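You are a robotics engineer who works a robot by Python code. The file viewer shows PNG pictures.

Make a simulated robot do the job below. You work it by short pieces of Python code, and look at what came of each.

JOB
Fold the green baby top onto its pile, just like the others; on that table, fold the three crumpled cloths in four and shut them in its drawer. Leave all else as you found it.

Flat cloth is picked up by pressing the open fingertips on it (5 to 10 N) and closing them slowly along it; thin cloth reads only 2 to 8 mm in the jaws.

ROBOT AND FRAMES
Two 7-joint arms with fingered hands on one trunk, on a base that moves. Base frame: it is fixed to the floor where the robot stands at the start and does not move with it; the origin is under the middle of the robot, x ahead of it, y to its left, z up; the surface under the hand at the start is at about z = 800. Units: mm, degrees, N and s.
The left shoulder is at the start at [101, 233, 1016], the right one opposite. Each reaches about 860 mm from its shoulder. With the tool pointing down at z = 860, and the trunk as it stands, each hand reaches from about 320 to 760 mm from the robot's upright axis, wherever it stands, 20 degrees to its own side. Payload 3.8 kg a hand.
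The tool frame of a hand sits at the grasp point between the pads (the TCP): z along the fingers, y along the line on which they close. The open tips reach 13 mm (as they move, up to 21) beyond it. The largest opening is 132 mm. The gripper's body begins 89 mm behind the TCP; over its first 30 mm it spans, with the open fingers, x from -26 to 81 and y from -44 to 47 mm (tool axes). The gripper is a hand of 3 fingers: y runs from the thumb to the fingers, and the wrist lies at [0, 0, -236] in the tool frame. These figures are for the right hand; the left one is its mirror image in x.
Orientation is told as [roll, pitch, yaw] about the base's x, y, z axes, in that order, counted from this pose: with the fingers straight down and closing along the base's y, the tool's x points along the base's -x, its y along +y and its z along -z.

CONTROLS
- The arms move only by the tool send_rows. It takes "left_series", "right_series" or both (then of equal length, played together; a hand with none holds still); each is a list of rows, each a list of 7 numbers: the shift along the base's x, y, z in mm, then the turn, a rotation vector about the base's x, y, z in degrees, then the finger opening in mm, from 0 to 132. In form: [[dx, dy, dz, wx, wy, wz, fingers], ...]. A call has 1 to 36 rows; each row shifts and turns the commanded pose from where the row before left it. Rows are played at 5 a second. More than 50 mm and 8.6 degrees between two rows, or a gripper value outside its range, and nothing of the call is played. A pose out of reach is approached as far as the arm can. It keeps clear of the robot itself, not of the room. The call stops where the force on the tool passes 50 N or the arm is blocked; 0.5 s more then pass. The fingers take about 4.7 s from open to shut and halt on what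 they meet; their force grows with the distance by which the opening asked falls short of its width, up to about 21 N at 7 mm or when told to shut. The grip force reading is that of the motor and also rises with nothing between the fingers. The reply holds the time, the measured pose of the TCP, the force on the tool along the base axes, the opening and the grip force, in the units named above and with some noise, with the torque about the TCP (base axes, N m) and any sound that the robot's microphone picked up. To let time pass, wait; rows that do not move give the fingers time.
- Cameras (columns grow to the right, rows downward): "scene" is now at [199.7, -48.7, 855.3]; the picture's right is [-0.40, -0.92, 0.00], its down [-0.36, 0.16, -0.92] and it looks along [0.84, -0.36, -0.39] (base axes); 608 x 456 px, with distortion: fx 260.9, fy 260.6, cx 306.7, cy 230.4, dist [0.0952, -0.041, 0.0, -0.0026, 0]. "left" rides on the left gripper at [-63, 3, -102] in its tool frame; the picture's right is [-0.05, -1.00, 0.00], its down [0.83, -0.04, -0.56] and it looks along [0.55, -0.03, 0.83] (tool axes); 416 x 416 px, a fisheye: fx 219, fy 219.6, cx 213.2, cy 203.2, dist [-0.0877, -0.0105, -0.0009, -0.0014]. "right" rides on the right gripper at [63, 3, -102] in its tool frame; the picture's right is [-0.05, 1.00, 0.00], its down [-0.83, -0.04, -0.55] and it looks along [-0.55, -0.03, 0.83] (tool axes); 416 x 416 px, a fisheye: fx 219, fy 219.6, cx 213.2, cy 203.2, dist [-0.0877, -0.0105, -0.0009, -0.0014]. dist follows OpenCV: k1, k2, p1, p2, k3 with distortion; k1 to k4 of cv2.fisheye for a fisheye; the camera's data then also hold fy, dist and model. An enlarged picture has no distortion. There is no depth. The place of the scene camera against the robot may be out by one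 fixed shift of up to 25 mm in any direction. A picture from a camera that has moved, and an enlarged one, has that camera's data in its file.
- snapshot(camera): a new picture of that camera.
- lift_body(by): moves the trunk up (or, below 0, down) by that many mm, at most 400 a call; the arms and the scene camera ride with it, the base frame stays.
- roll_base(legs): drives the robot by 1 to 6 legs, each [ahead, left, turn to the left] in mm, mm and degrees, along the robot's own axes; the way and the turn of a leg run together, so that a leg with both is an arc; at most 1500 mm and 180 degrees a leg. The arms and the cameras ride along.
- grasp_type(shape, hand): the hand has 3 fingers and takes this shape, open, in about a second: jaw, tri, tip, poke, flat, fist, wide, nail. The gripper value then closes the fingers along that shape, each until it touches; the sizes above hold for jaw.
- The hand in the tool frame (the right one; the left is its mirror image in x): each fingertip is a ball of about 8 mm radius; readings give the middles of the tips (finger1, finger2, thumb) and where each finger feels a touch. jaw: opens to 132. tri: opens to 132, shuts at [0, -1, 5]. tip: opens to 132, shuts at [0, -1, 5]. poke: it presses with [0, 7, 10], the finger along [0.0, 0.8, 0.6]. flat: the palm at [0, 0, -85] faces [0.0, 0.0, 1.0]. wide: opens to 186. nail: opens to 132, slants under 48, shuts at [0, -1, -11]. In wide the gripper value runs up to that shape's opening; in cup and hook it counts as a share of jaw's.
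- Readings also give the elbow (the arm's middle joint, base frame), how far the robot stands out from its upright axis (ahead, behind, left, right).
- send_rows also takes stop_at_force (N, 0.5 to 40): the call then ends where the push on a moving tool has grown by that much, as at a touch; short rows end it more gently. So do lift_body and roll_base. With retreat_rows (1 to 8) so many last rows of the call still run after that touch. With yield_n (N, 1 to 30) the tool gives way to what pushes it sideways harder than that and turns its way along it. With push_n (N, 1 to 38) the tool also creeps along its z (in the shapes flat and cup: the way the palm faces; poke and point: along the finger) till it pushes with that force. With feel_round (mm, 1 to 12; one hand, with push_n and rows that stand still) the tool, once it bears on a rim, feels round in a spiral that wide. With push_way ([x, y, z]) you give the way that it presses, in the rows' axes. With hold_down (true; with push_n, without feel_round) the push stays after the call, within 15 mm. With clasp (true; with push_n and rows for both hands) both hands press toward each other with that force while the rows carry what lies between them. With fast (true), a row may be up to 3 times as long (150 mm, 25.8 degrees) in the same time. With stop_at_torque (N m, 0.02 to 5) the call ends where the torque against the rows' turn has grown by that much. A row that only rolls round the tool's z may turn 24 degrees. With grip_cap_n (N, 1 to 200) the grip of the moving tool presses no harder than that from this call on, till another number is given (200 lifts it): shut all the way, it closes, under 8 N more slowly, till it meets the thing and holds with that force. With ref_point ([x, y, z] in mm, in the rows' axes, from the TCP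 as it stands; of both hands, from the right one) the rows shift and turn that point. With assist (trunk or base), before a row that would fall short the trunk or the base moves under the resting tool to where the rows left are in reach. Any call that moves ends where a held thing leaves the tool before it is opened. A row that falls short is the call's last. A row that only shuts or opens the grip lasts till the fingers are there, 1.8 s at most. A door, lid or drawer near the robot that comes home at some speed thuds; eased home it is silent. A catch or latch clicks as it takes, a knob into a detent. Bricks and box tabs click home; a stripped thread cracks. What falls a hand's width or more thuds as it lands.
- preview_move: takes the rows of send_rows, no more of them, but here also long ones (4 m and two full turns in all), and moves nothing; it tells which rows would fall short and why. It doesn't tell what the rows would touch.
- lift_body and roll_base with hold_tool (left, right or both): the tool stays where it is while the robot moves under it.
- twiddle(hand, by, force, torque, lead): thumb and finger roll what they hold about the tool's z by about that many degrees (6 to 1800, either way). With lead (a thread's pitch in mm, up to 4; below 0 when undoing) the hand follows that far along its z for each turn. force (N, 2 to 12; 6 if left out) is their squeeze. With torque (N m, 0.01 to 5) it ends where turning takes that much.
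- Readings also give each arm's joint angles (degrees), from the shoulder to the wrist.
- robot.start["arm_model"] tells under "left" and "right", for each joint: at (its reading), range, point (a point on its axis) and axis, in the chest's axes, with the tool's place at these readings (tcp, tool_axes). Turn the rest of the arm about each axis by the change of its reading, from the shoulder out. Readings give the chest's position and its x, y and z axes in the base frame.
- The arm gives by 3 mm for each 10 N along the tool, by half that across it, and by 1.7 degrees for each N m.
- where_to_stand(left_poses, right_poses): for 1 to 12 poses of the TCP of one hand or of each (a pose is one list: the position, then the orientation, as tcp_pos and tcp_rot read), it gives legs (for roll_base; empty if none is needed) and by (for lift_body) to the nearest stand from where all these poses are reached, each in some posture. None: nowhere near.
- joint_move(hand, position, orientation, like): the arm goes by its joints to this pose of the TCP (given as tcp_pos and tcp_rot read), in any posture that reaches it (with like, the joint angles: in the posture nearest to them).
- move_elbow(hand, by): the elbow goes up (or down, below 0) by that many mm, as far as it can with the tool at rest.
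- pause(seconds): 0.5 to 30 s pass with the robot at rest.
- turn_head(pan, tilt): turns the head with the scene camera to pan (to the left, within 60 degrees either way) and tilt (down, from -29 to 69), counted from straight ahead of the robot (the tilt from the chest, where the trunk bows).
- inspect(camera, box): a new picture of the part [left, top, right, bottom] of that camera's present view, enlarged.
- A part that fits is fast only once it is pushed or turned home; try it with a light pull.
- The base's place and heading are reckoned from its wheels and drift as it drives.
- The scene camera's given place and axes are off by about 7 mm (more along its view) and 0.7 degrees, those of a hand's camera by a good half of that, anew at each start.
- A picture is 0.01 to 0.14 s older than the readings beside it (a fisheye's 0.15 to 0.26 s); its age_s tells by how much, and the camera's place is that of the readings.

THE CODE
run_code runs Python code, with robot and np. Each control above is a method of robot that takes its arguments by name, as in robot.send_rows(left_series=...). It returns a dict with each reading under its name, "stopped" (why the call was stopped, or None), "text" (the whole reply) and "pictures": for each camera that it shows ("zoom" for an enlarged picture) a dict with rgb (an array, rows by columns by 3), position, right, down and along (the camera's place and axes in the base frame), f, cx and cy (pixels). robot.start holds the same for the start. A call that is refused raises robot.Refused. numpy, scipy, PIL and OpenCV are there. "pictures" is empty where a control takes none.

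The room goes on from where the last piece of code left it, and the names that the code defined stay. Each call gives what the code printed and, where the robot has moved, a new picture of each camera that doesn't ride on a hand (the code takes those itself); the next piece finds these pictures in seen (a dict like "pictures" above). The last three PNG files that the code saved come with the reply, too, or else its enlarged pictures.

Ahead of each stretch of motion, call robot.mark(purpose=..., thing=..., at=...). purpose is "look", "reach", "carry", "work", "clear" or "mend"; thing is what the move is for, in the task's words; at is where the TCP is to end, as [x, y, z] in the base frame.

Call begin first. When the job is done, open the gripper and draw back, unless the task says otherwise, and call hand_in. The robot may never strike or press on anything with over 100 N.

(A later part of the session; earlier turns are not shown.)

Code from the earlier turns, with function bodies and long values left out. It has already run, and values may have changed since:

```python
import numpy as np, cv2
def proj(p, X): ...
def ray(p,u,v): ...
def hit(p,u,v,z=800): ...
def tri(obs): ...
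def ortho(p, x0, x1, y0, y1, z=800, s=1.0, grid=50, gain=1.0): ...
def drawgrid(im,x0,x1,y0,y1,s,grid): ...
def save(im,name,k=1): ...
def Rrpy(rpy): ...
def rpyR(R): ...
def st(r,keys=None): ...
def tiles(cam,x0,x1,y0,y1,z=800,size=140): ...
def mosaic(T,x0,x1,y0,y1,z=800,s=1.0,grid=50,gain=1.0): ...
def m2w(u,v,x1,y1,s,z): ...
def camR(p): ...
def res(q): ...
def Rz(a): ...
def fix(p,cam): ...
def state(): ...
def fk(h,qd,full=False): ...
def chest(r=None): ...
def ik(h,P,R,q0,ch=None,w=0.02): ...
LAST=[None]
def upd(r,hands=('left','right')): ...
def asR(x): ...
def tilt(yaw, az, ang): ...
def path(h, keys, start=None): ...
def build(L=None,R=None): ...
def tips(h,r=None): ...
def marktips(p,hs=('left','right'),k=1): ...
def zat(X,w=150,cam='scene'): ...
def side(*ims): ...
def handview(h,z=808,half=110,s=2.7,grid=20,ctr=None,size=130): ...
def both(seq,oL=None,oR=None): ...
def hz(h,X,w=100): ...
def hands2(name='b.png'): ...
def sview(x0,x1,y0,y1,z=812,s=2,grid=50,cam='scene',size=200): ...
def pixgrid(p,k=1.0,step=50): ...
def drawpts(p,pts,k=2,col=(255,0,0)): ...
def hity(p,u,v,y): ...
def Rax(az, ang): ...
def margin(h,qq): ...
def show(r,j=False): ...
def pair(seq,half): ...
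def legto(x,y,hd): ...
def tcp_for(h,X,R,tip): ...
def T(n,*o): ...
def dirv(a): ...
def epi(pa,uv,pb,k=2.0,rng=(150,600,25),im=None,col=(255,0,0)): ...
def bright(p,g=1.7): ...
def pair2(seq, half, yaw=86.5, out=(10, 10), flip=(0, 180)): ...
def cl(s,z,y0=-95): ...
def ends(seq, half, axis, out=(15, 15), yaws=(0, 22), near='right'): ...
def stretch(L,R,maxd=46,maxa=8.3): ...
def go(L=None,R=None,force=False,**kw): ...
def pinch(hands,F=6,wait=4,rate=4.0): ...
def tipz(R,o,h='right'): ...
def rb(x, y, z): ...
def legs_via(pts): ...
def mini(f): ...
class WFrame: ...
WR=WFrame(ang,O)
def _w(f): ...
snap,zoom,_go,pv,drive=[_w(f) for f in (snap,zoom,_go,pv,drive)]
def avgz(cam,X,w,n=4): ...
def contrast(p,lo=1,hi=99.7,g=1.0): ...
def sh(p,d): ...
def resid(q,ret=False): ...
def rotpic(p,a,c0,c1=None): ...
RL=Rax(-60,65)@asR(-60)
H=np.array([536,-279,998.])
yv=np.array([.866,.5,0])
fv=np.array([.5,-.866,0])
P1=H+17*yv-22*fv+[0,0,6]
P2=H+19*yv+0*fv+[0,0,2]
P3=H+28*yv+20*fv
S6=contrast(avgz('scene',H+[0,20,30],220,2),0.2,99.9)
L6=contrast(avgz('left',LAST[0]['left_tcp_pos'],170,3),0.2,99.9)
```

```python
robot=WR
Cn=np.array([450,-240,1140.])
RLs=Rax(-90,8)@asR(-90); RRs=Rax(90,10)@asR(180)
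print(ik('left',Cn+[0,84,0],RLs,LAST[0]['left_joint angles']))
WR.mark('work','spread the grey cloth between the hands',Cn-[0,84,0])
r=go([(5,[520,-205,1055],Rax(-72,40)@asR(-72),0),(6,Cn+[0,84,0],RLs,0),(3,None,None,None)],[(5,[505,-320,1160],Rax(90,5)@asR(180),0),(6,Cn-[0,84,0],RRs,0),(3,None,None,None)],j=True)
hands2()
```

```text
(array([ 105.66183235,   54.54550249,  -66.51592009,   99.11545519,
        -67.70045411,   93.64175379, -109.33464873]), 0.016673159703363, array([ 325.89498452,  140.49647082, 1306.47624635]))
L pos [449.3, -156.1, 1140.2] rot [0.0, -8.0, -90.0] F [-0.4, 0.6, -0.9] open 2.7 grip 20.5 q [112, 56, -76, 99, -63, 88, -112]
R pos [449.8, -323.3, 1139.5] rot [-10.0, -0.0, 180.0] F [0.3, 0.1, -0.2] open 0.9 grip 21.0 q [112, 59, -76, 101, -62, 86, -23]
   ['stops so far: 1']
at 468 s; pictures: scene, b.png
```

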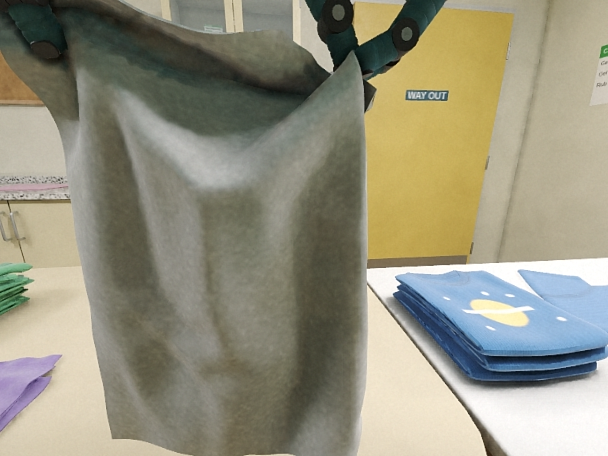

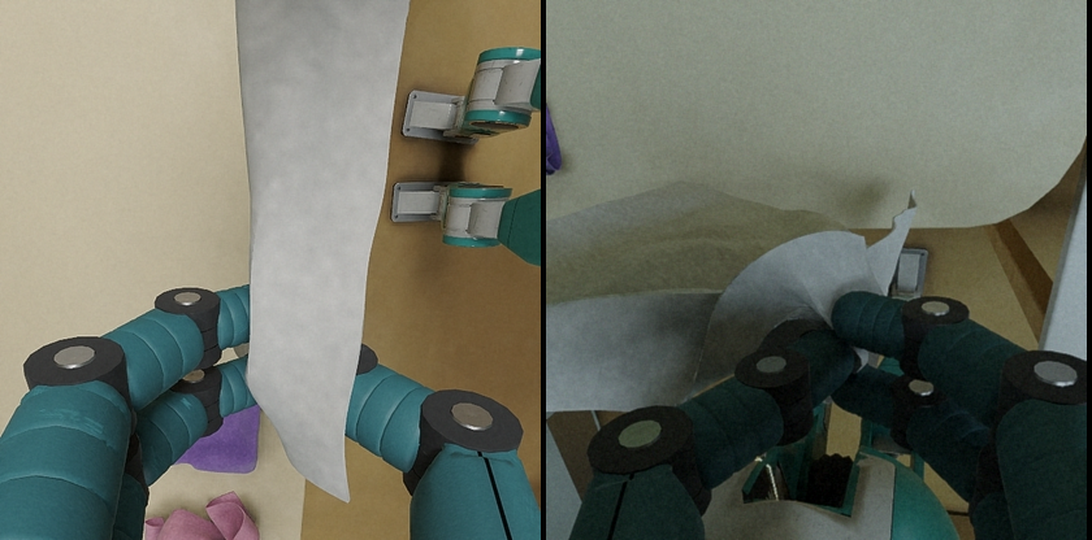

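```python
robot=WR
def two(seq,half=85,y=-240,outs=(8,10),yaws=(-90,180),skew=0):
    kL=[];kR=[]
    for n,x,z,lean,*rest in seq:
        o=rest[0] if rest else 0; yy=rest[1] if len(rest)>1 else y
        kL.append((n,[x+skew,yy+half,z],Rax(0,lean)@Rax(-90,outs[0])@asR(yaws[0]),o))
        kR.append((n,[x-skew,yy-half,z],Rax(0,lean)@Rax(90,outs[1])@asR(yaws[1]),o))
    return kL,kR
kL,kR=two([(5,365,1105,0),(5,358,985,0),(5,440,955,0),(5,545,922,5),(5,640,898,14),(2,640,898,14)])
print(pv(kL,kR)['text'].split('\n')[0])
WR.mark('work','lay the grey cloth flat over the table edge',[640,-325,898])
r=go(kL,kR,j=True)
r=WR.turn_head(pan=0,tilt=42); upd(r)
save(sview(380,760,-430,-50,z=804,s=2.5,grid=20),'a.png'); save(zat([560,-240,840],360)['rgb'],'b.png',1.8)
```

```text
left_series 27 max step 30.6 1.8
right_series 27 max step 30.7 1.8
every row is in reach
left fingertips at the last pose, as now bent (base frame): [[693.0, -120.0, 897.0], [689.0, -143.0, 894.0], [700.0, -133.0, 896.0]]
right fingertips at the last pose, as now bent (base frame): [[709.0, 44.0, 897.0], [732.0, 40.0, 891.0], [720.0, 32.0, 897.0]]
every row is in reach
L pos [641.1, -155.2, 897.7] rot [14.0, -8.0, -92.0] F [-0.6, 0.4, -1.0] open 2.7 grip 21.8 q [91, 36, -86, 67, -90, 62, -131]
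R pos [640.2, -326.5, 899.2] rot [-10.0, 14.0, 180.0] F [0.3, 0.1, 0.6] open 0.8 grip 20.9 q [90, 40, -87, 70, -89, 59, -41]
   ['stops so far: 1']
at 476 s; pictures: scene, a.png, b.png
```

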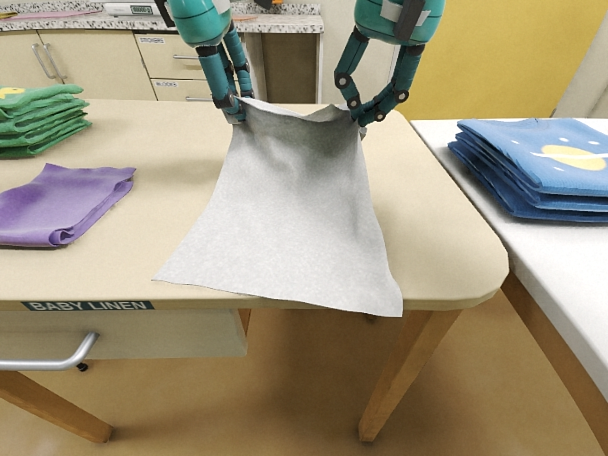

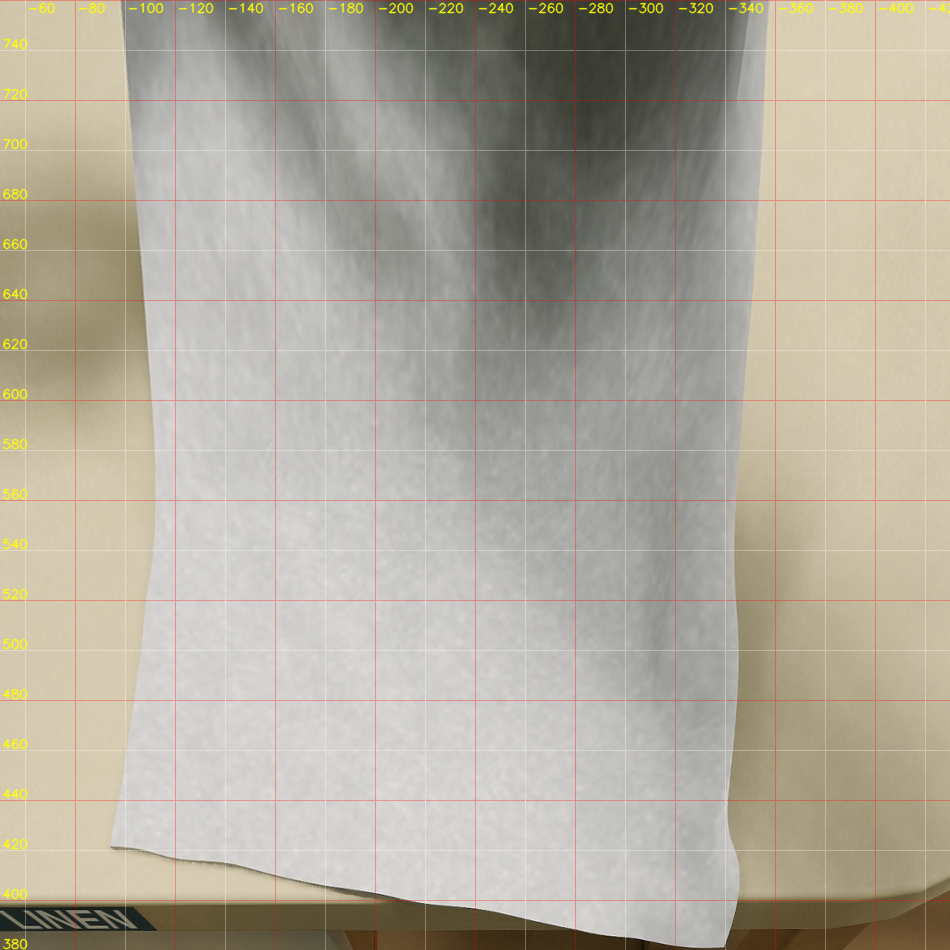

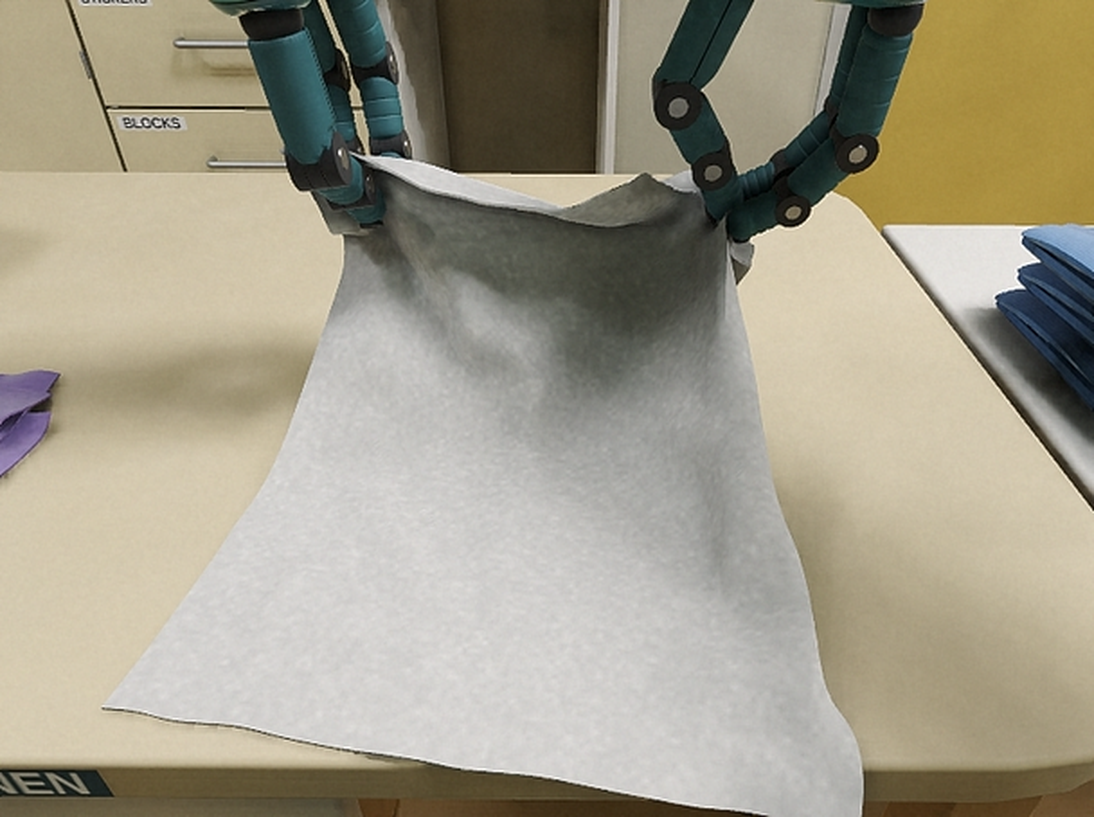

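```python
robot=WR
def RLf(lean,ax=0,out=8): return Rz(ax)@Rax(0,lean)@Rax(-90,out)@asR(-90)
def RRf(lean,ax=0,out=10): return Rz(ax)@Rax(0,lean)@Rax(90,out)@asR(180)
WR.mark('work','lay the grey cloth flat over the table edge',[730,-328,885])
r=go([(6,[706,-150,885],RLf(30),0),(2,None,None,None)],[(6,[730,-328,885],RRf(30),0),(2,None,None,None)],j=True)
save(sview(420,800,-430,-50,z=804,s=2.5,grid=20),'a.png'); save(zat([700,-240,860],220)['rgb'],'b.png',1.8); hands2('c.png')
```

```text
L pos [706.6, -150.1, 886.0] rot [30.0, -7.0, -94.0] F [0.0, -1.1, -1.1] open 2.5 grip 20.9 q [90, 34, -92, 64, -104, 46, -124]
R pos [730.0, -328.0, 886.6] rot [-10.0, 30.0, -180.0] F [-0.2, 1.9, 0.1] open 0.8 grip 21.3 q [88, 33, -88, 55, -98, 45, -46]
   ['stops so far: 1']
at 478 s; pictures: scene, a.png, b.png, c.png
```

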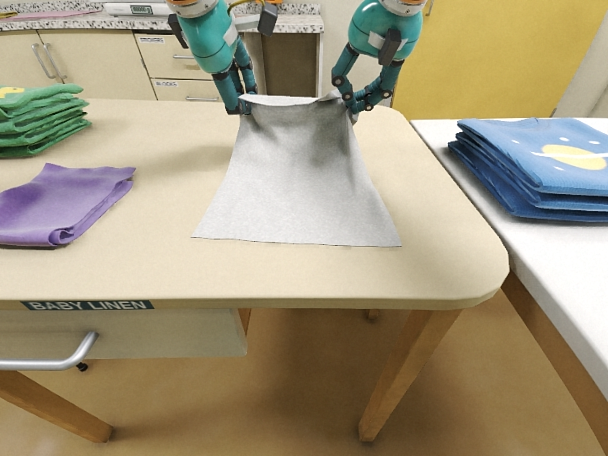

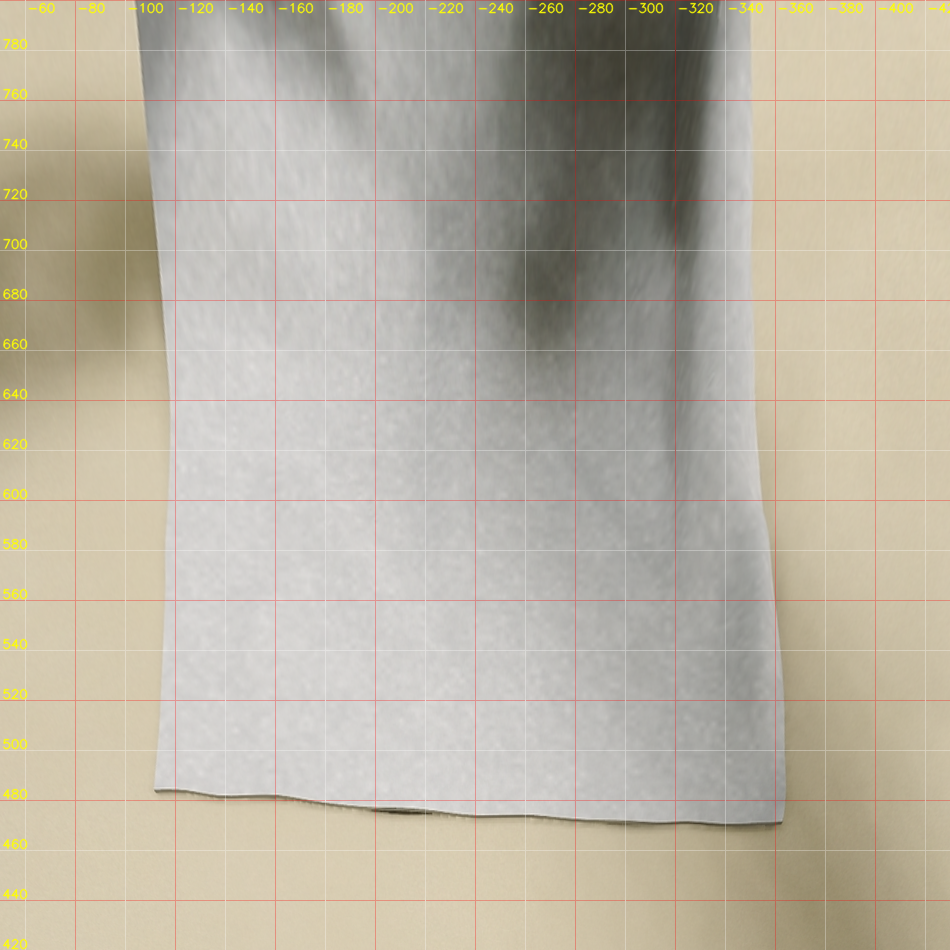

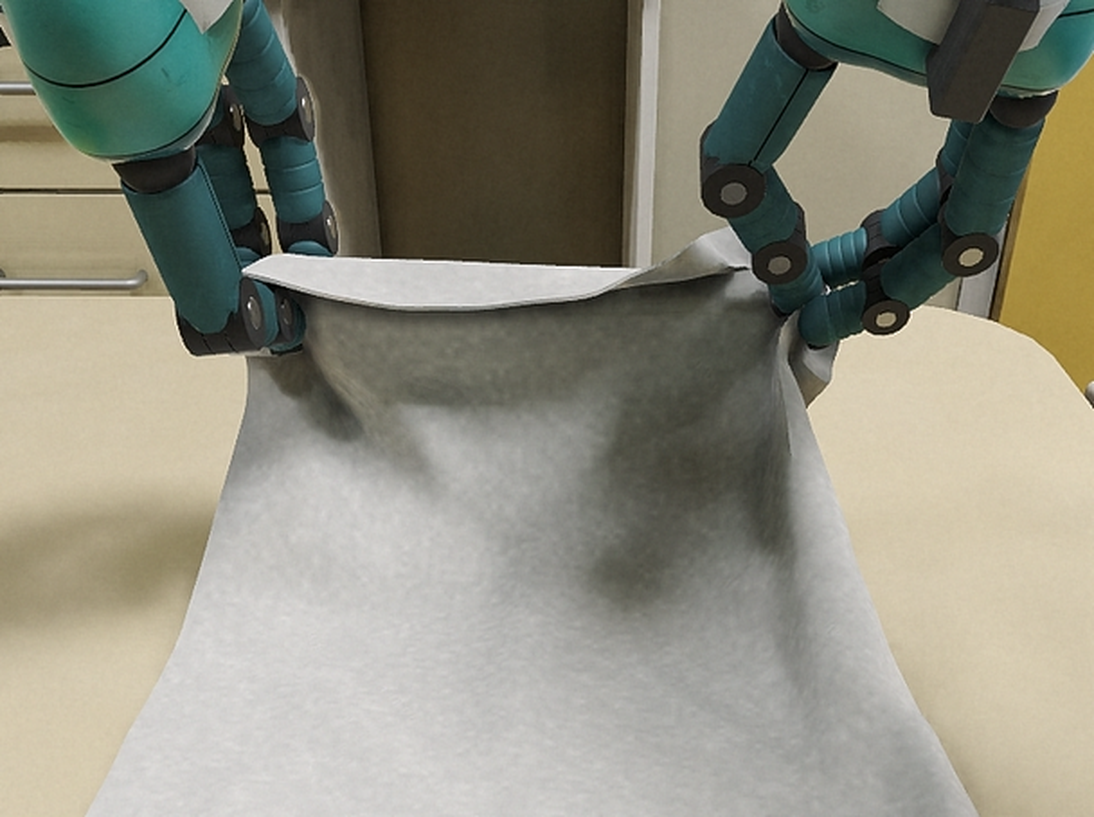

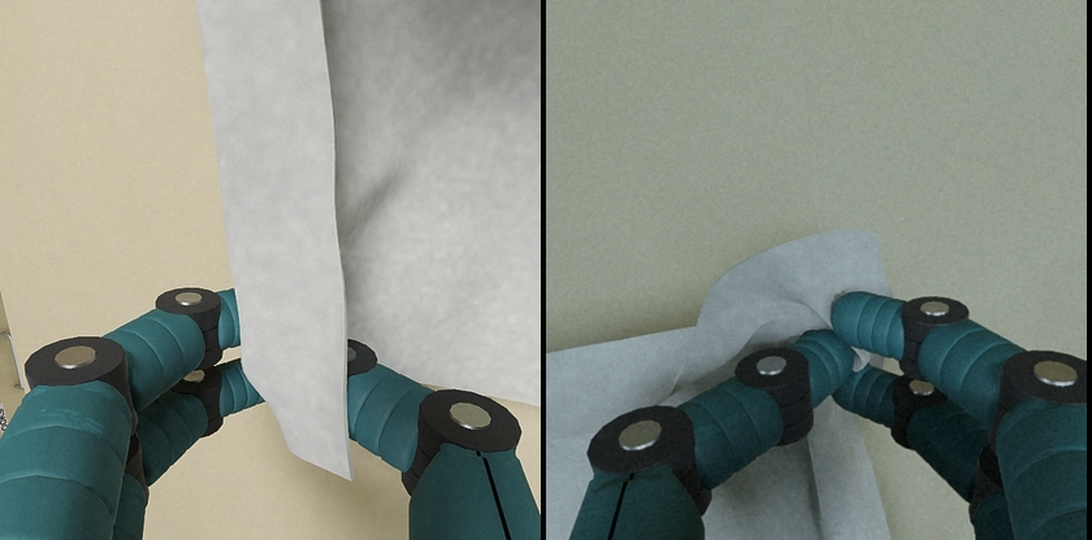

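```python
robot=WR
kL=[(4,[640,-146,905],RLf(34),0),(4,[575,-141,885],RLf(40),0),(3,[532,-137,850],RLf(45),0),(2,[520,-136,832],RLf(46),0),(2,None,None,None)]
kR=[(4,[640,-323,915],RRf(34),0),(4,[562,-318,893],RRf(40),0),(3,[512,-314,855],RRf(45),0),(2,[497,-313,834],RRf(46),0),(2,None,None,None)]
WR.mark('work','fold the grey cloth in half',[497,-313,834])
r=go(kL,kR,j=True)
save(side(handview('left',z=808,half=110,s=3,ctr=np.array([540,-170,0])),handview('right',z=808,half=110,s=3,ctr=np.array([540,-310,0]))),'a.png'); save(zat([540,-240,815],330)['rgb'],'b.png',1.8); hands2('c.png')
```

```text
NOT MOVED: left hand would fall short: row 13 (row 13: joint 5 at its end (1 is at the shoulder); short by 8.0 mm and 1.0 degrees; another posture of the arm reaches the last pose; with assist the robot looks for a place from which the rows are in reach)
right hand would fall short: row 12 (row 12: joint 5 at its end (1 is at the shoulder); short by 6.0 mm and 0.0 degrees; another posture of the arm reaches the last pose; with assist the robot looks for a place from which the rows are in reach)
Traceback (most recent call last):
  File "code153", line 5, in <module>
    r=go(kL,kR,j=True)
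  File "code87", line 23, in go
    if 'fall short' in t: print('NOT MOVED:',t.split('\nleft fingertips')[0].split('\nright fingertips')[0]); raise RuntimeError('short')
                                                                                                              ^^^^^^^^^^^^^^^^^^^^^^^^^^^
RuntimeError: short
at 478 s; pictures: scene
```

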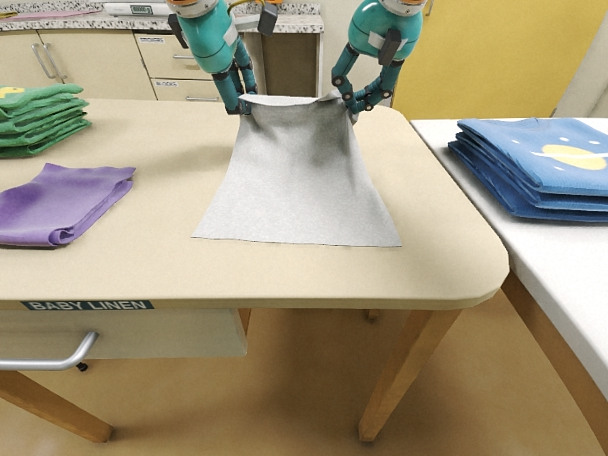

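```python
robot=WR
import io,contextlib
def ok(L=None,R=None):
    L,R=stretch(L,R)
    with contextlib.redirect_stdout(io.StringIO()): t=pv(L,R)['text']
    return 'fall short' not in t, t.split('\nleft fingertips')[0].split('\nright fingertips')[0]
def mk(le,ou):
    kL=[(4,[640,-146,905],RLf(34,0,10),0),(4,[575,-141,885],RLf(38,0,ou-4),0),(3,[532,-137,850],RLf(le,0,ou),0),(2,[520,-136,832],RLf(le,0,ou),0),(2,None,None,None)]
    kR=[(4,[640,-323,915],RRf(34,0,12),0),(4,[562,-318,893],RRf(38,0,ou-4),0),(3,[512,-314,855],RRf(le,0,ou),0),(2,[497,-313,834],RRf(le,0,ou),0),(2,None,None,None)]
    return kL,kR
for le,ou in [(46,14),(44,14),(46,18),(42,14),(40,12),(42,18)]:
    o,t=ok(*mk(le,ou)); print(le,ou,o)
    if o: break
r=go(*mk(le,ou),j=True)
save(side(handview('left',z=808,half=110,s=3,ctr=np.array([540,-170,0])),handview('right',z=808,half=110,s=3,ctr=np.array([540,-310,0]))),'a.png'); save(zat([540,-240,815],330)['rgb'],'b.png',1.8); hands2('c.png')
```

```text
46 14 False
44 14 False
46 18 False
42 14 True
L pos [519.4, -135.9, 831.0] rot [43.0, -10.0, -99.0] F [-0.7, -0.2, -1.2] open 1.1 grip 21.0 q [73, 53, -94, 117, -162, 55, -76]
R pos [497.3, -312.9, 832.8] rot [-14.0, 42.0, 180.0] F [0.5, 0.5, 0.4] open 0.8 grip 21.2 q [74, 50, -96, 120, -164, 62, 18]
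   ['stops so far: 1']
at 482 s; pictures: scene, a.png, b.png, c.png
```

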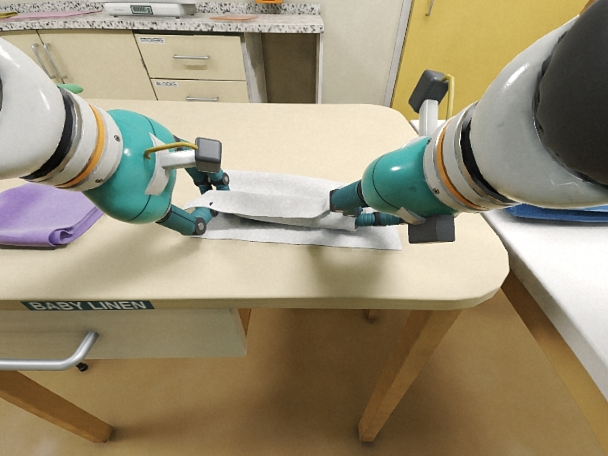

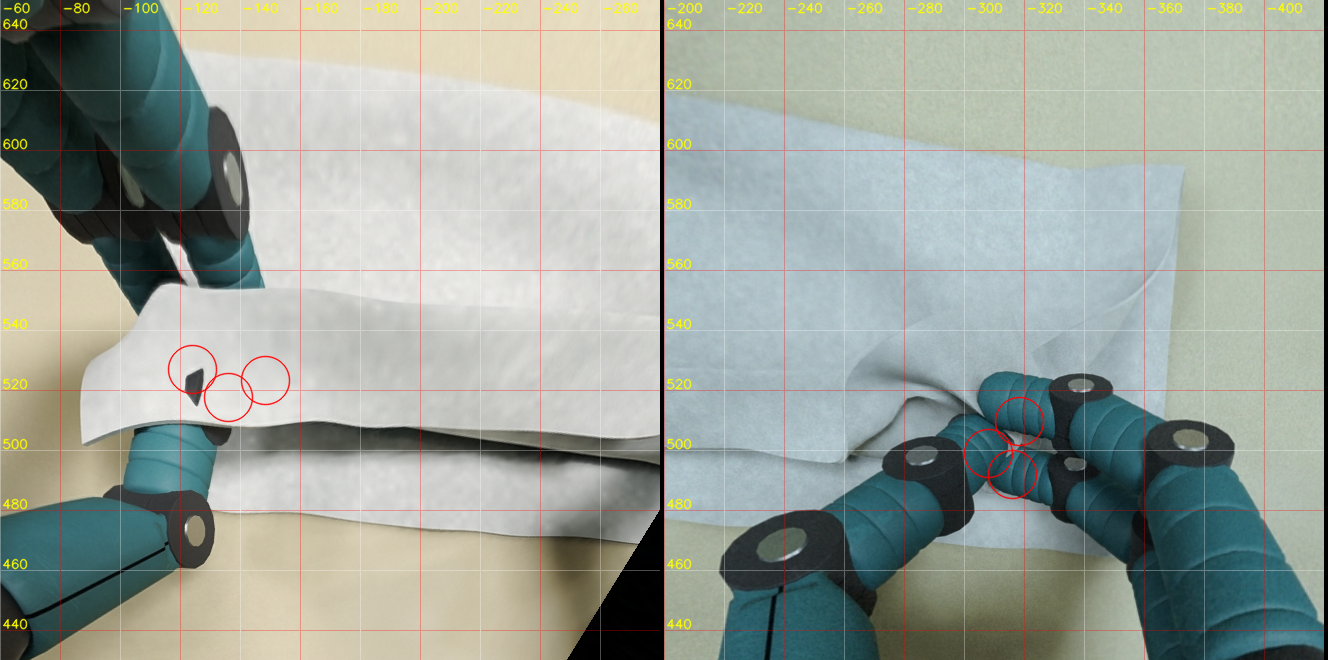

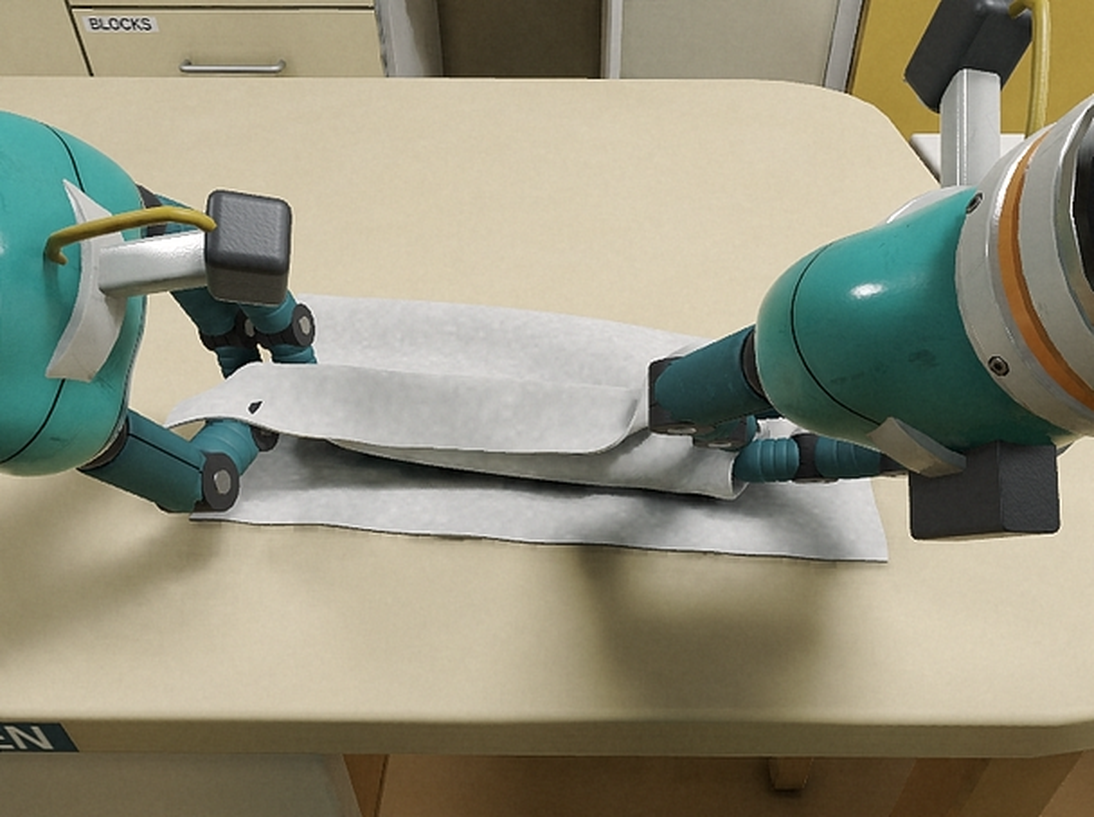

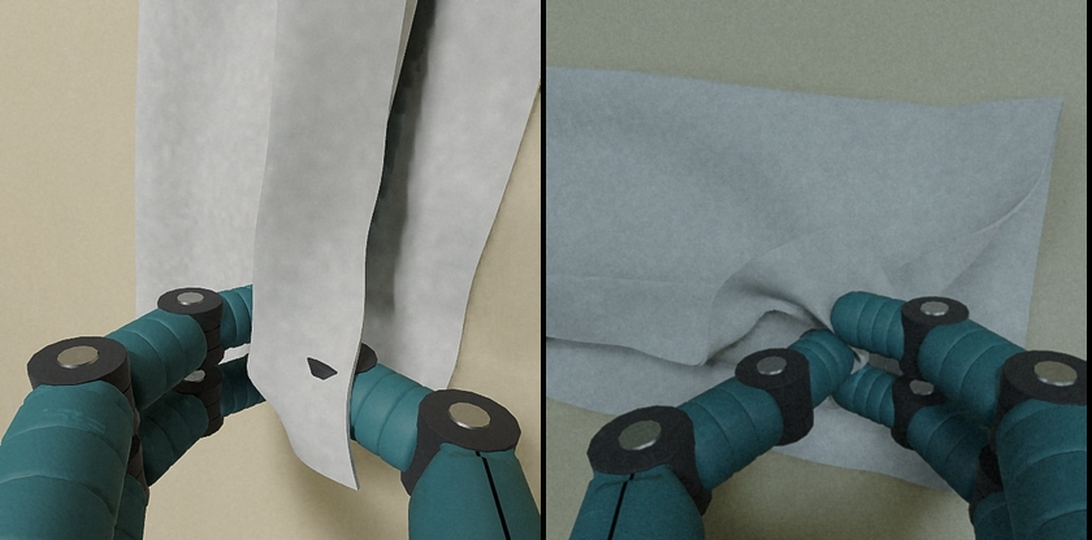

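```python
robot=WR
def mk2(th,le):
    Rf=Rax(th,le)@asR(180+2*th)
    Rm=Rax(th*0.7,(42+le)/2)@asR(180+1.2*th)
    kL=[(5,[575,-141,885],RLf(38,0,12),0),(3,[565,-140,878],RLf(38,0,12),0),(3,[532,-137,850],RLf(42,0,14),0),(2,[522,-136,832],RLf(42,0,14),0),(2,None,None,None)]
    kR=[(5,[590,-316,908],Rm,0),(3,[580,-316,900],Rf,0),(3,[542,-312,862],Rf,0),(2,[528,-311,840],Rf,0),(2,None,None,None)]
    return kL,kR,Rf
for th,le in [(30,85),(30,78),(30,72),(40,85),(40,78),(20,78),(45,72)]:
    kL,kR,Rf=mk2(th,le); o,t=ok(kL,kR); q,e,el=ik('right',np.array([528,-311,840.]),Rf,LAST[0]['right_joint angles'])
    print(th,le,o,t[:150].replace('\n',' '),q.round(),round(e,1),el.round(),(np.array([528,-311,840])-236*Rf[:,2]).round())
```

```text
30 85 False right hand would fall short: row 2, 3, 4, 5, 6, 7, 8, 9, 10, 11, 12, 13, 14 (row 2: joint 5 at its end (1 is at the shoulder); short by 32.0 mm and 7. [   6.   18.  -25.  103. -161.    8. -123.] 0.0 [  60. -569.  871.] [ 324. -429.  861.]
30 78 False right hand would fall short: row 3, 4, 5, 6, 7, 8, 9, 10, 11, 12, 13 (row 3: joint 5 at its end (1 is at the shoulder); short by 13.0 mm and 4.0 degre [   6.   17.  -23.  107. -161.   21. -123.] 0.1 [  63. -563.  870.] [ 328. -426.  889.]
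30 72 False right hand would fall short: row 5, 6, 7, 8, 9, 10, 11, 12, 13, 14 (row 5: joint 5 at its end (1 is at the shoulder); short by 5.0 mm and 5.0 degrees; [   7.   15.  -21.  110. -161.   32. -124.] 0.1 [  68. -554.  868.] [ 334. -423.  913.]
40 85 False right hand would fall short: row 2, 3, 4, 5, 6, 7, 8, 9, 10, 11, 12, 13, 14, 15, 16 (row 2: joint 5 at its end (1 is at the shoulder); short by 23.0 m [  15.   34.  -36.  100. -161.    0. -117.] 0.0 [ 112. -640.  910.] [ 348. -462.  861.]
40 78 True every row is in reach [  17.   36.  -37.  104. -161.   11. -114.] 0.0 [ 123. -650.  919.] [ 351. -459.  889.]
20 78 False right hand would fall short: row 3, 4, 5, 6, 7, 8, 9, 10, 11, 12 (row 3: joint 5 at its end (1 is at the shoulder); short by 13.0 mm and 3.0 degrees;  [ 107.    4. -144.  109. -161.   91.   54.] 72.9 [ 362. -366. 1205.] [ 311. -390.  889.]
45 72 True every row is in reach [  27.   46.  -47.  106. -161.   13. -107.] 0.0 [ 168. -685.  966.] [ 369. -470.  913.]
at 482 s; pictures: scene
```

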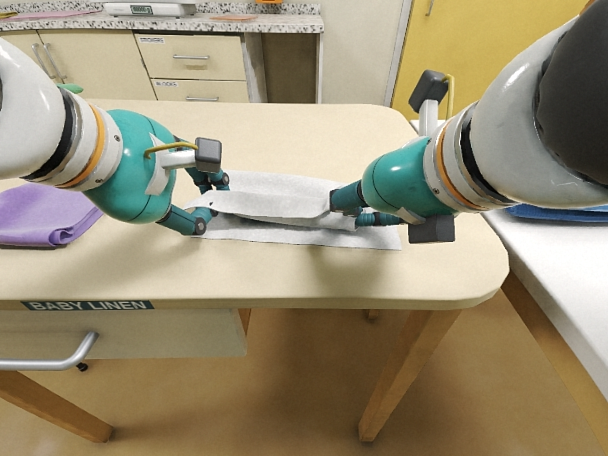

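```python
robot=WR
th,le=40,78
Rf=Rax(th,le)@asR(180+2*th); Rm=Rax(th*0.7,(42+le)/2)@asR(180+1.2*th)
kL=[(7,[572,-141,882],RLf(38,0,12),0),(4,[565,-140,878],RLf(38,0,12),0),(3,[532,-137,850],RLf(42,0,14),0),(2,[522,-136,832],RLf(42,0,14),0),(2,None,None,None)]
kR=[(7,[595,-314,912],Rm,0),(4,[590,-308,908],Rf,0),(3,[548,-298,870],Rf,0),(2,[531,-295,850],Rf,0),(2,None,None,None)]
WR.mark('mend','fold of the grey cloth, right corner',[531,-295,850])
r=go(kL,kR,j=True)
save(side(handview('left',z=808,half=110,s=3,ctr=np.array([540,-170,0])),handview('right',z=808,half=110,s=3,ctr=np.array([540,-310,0]))),'a.png'); save(zat([540,-240,815],330)['rgb'],'b.png',1.8); hands2('c.png')
```

```text
L pos [522.4, -135.8, 832.3] rot [43.0, -10.0, -100.0] F [-0.4, 0.0, -1.0] open 0.4 grip 20.3 q [74, 53, -95, 116, -162, 55, -75]
R pos [530.8, -295.2, 849.2] rot [72.0, 48.0, -64.0] F [0.0, 0.0, 0.3] open 0.6 grip 20.8 q [16, 31, -33, 105, -154, 16, -126]
   ['stops so far: 1']
at 485 s; pictures: scene, a.png, b.png, c.png
```

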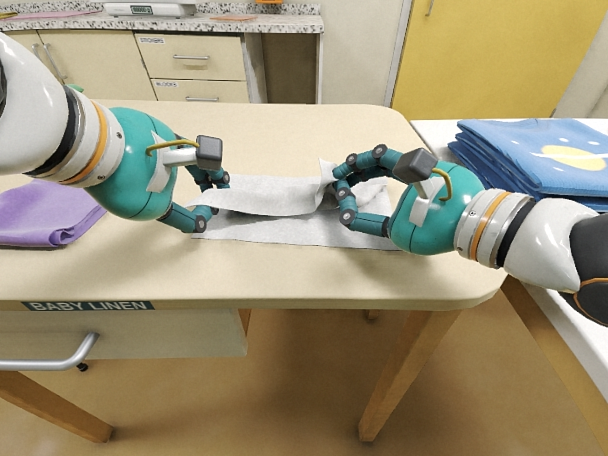

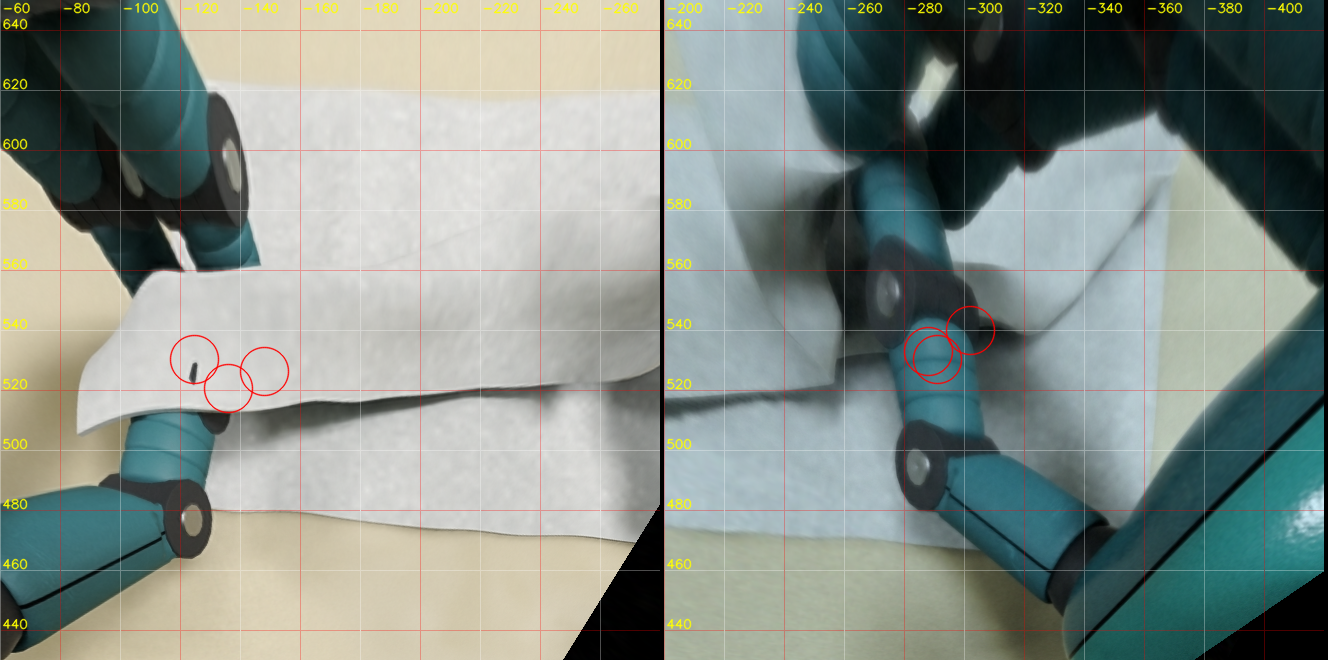

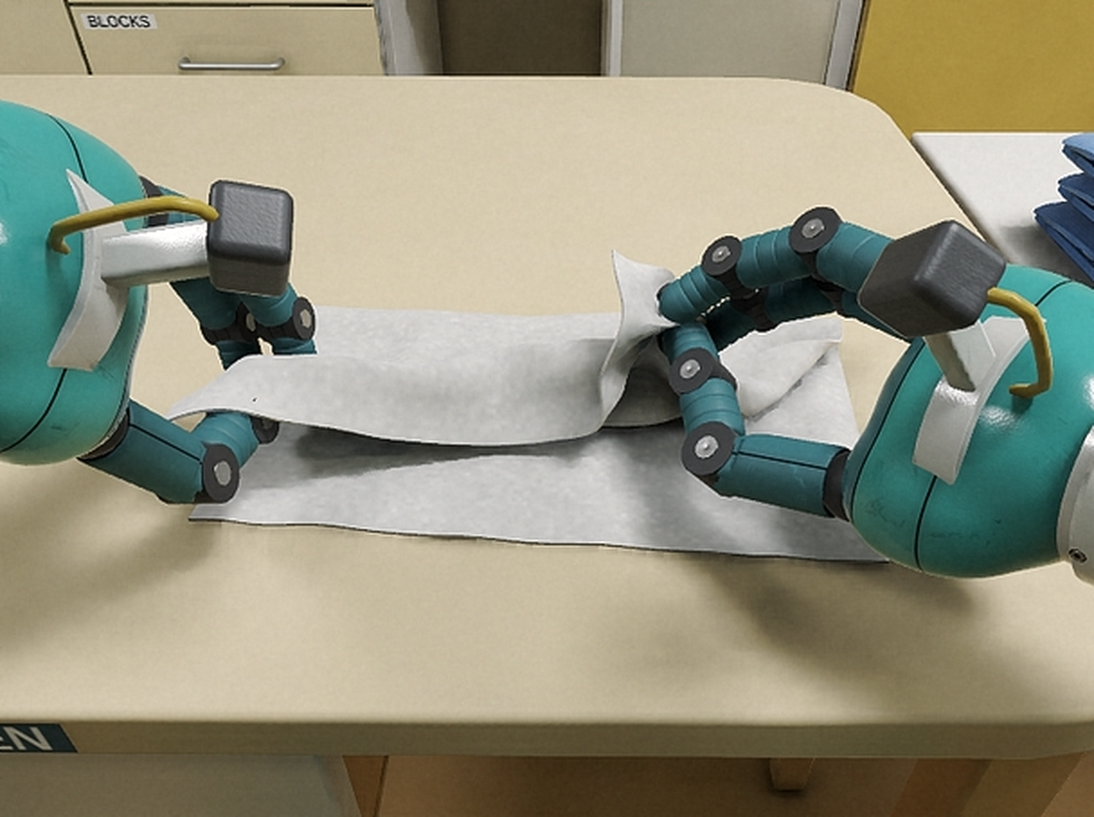

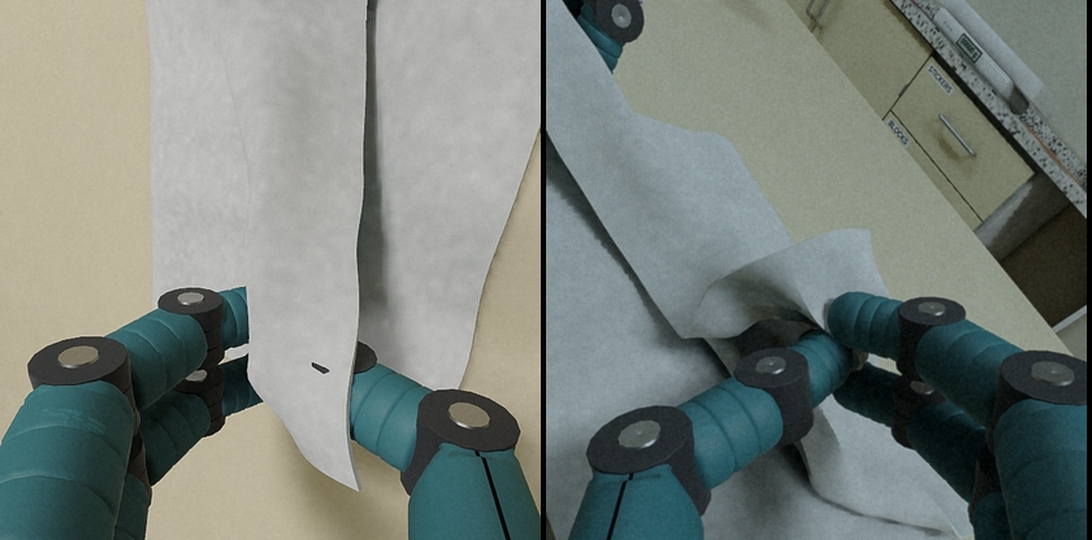

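```python
robot=WR
zt=Rf[:,2]; Pq=np.array([512,-308,844.])
kR=[(3,Pq,Rf,0),(4,Pq+[-6,-5,0],Rf,24),(4,Pq-70*zt+[0,0,10],Rf,30),(2,None,None,None)]
WR.mark('clear','grey cloth, right corner',Pq-70*zt)
r=go(None,kR,j=True)
save(side(handview('left',z=808,half=110,s=3,ctr=np.array([540,-170,0])),handview('right',z=808,half=110,s=3,ctr=np.array([540,-310,0]))),'a.png'); save(zat([540,-240,815],330)['rgb'],'b.png',1.8)
```

```text
L pos [522.4, -135.7, 832.2] rot [43.0, -10.0, -100.0] F [-0.1, 0.3, -0.8] open 0.4 grip 21.1 q [74, 53, -95, 116, -162, 55, -75]
R pos [459.6, -351.3, 868.6] rot [72.0, 49.0, -64.0] F [0.2, 0.5, -0.1] open 29.3 grip 0.2 q [2, 41, -27, 120, -146, 15, -131]
   ['stops so far: 1']
at 488 s; pictures: scene, a.png, b.png
```

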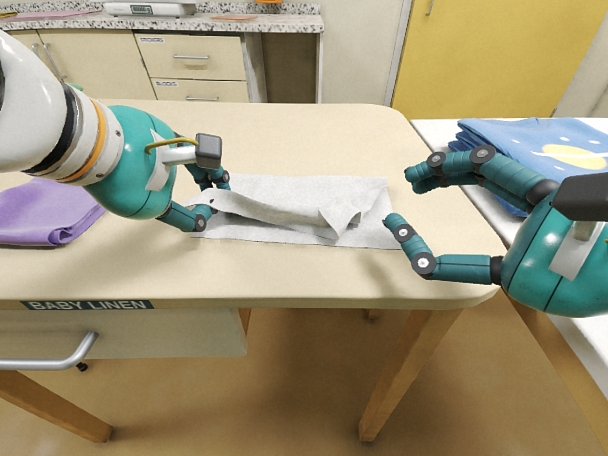

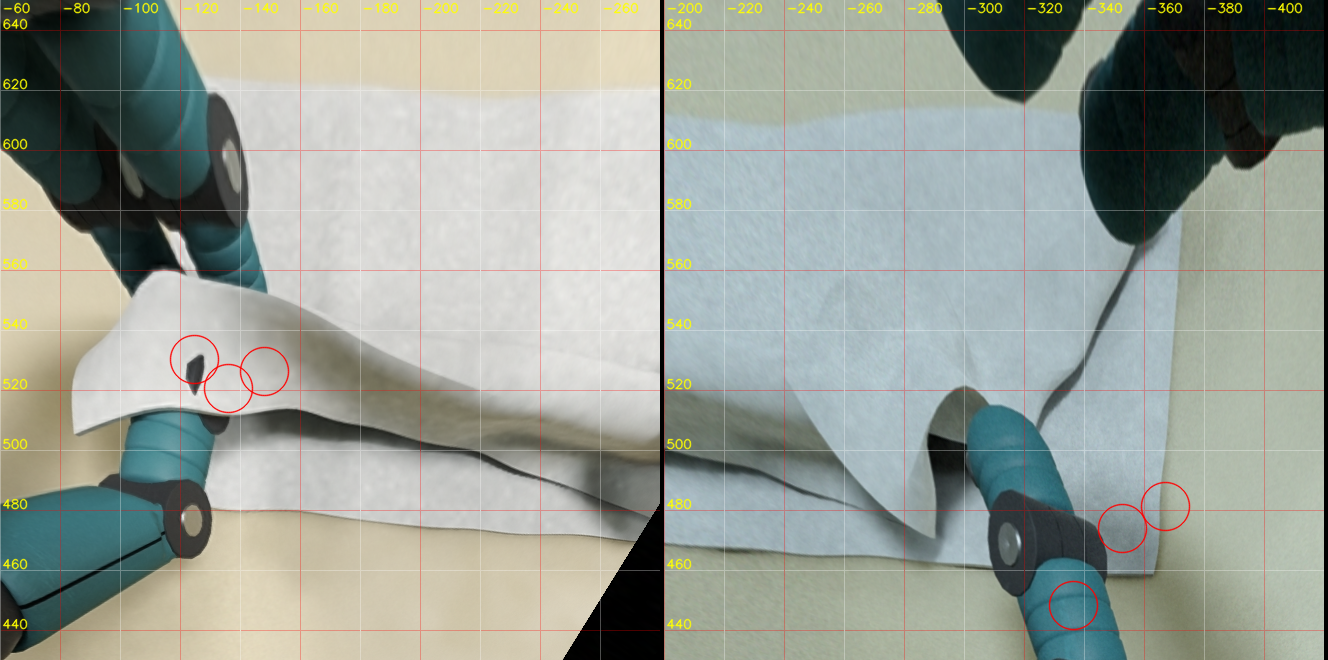

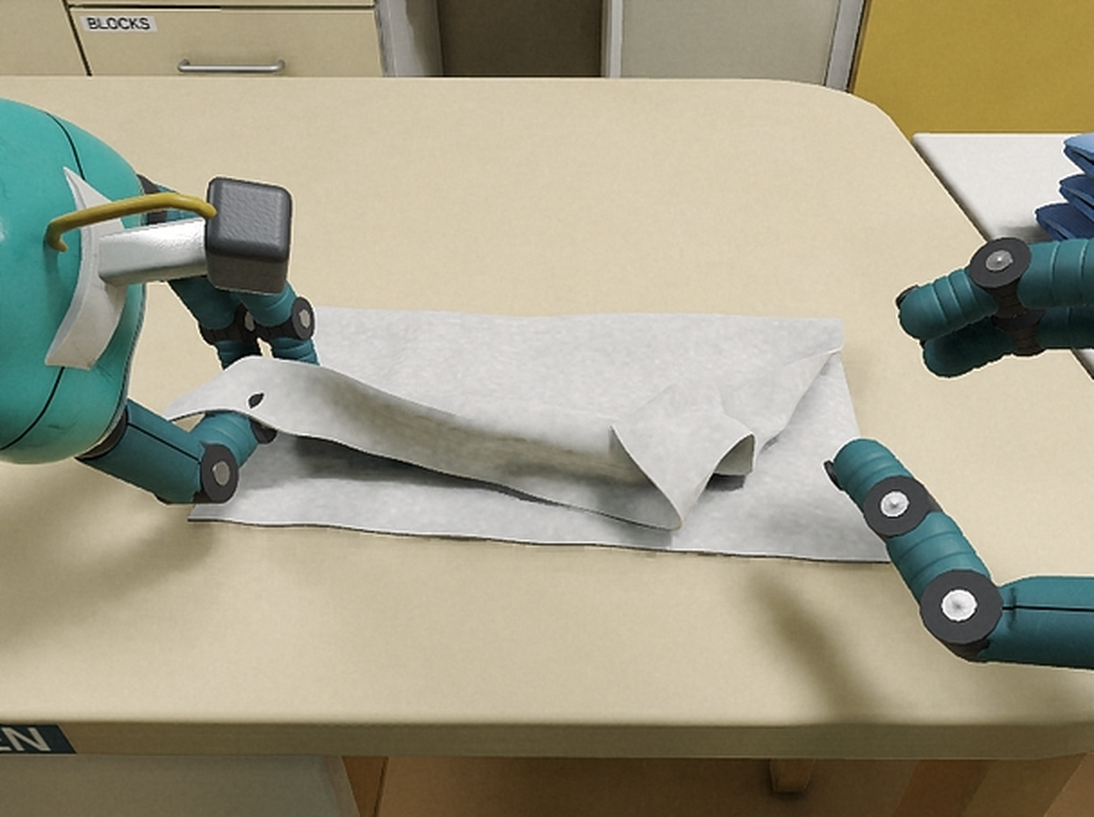

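```python
robot=WR
X0=[500,-290,825]
S8=contrast(avgz('scene',X0,120,3),0.2,99.9); R8=contrast(avgz('right',X0,110,4),0.5,99.9); L8=contrast(avgz('left',X0,110,3),0.5,99.9)
save(pixgrid(S8,1.8),'a.png'); save(side(pixgrid(R8,2),pixgrid(L8,2)),'b.png')
```

```text
at 488 s; pictures: a.png, b.png
```

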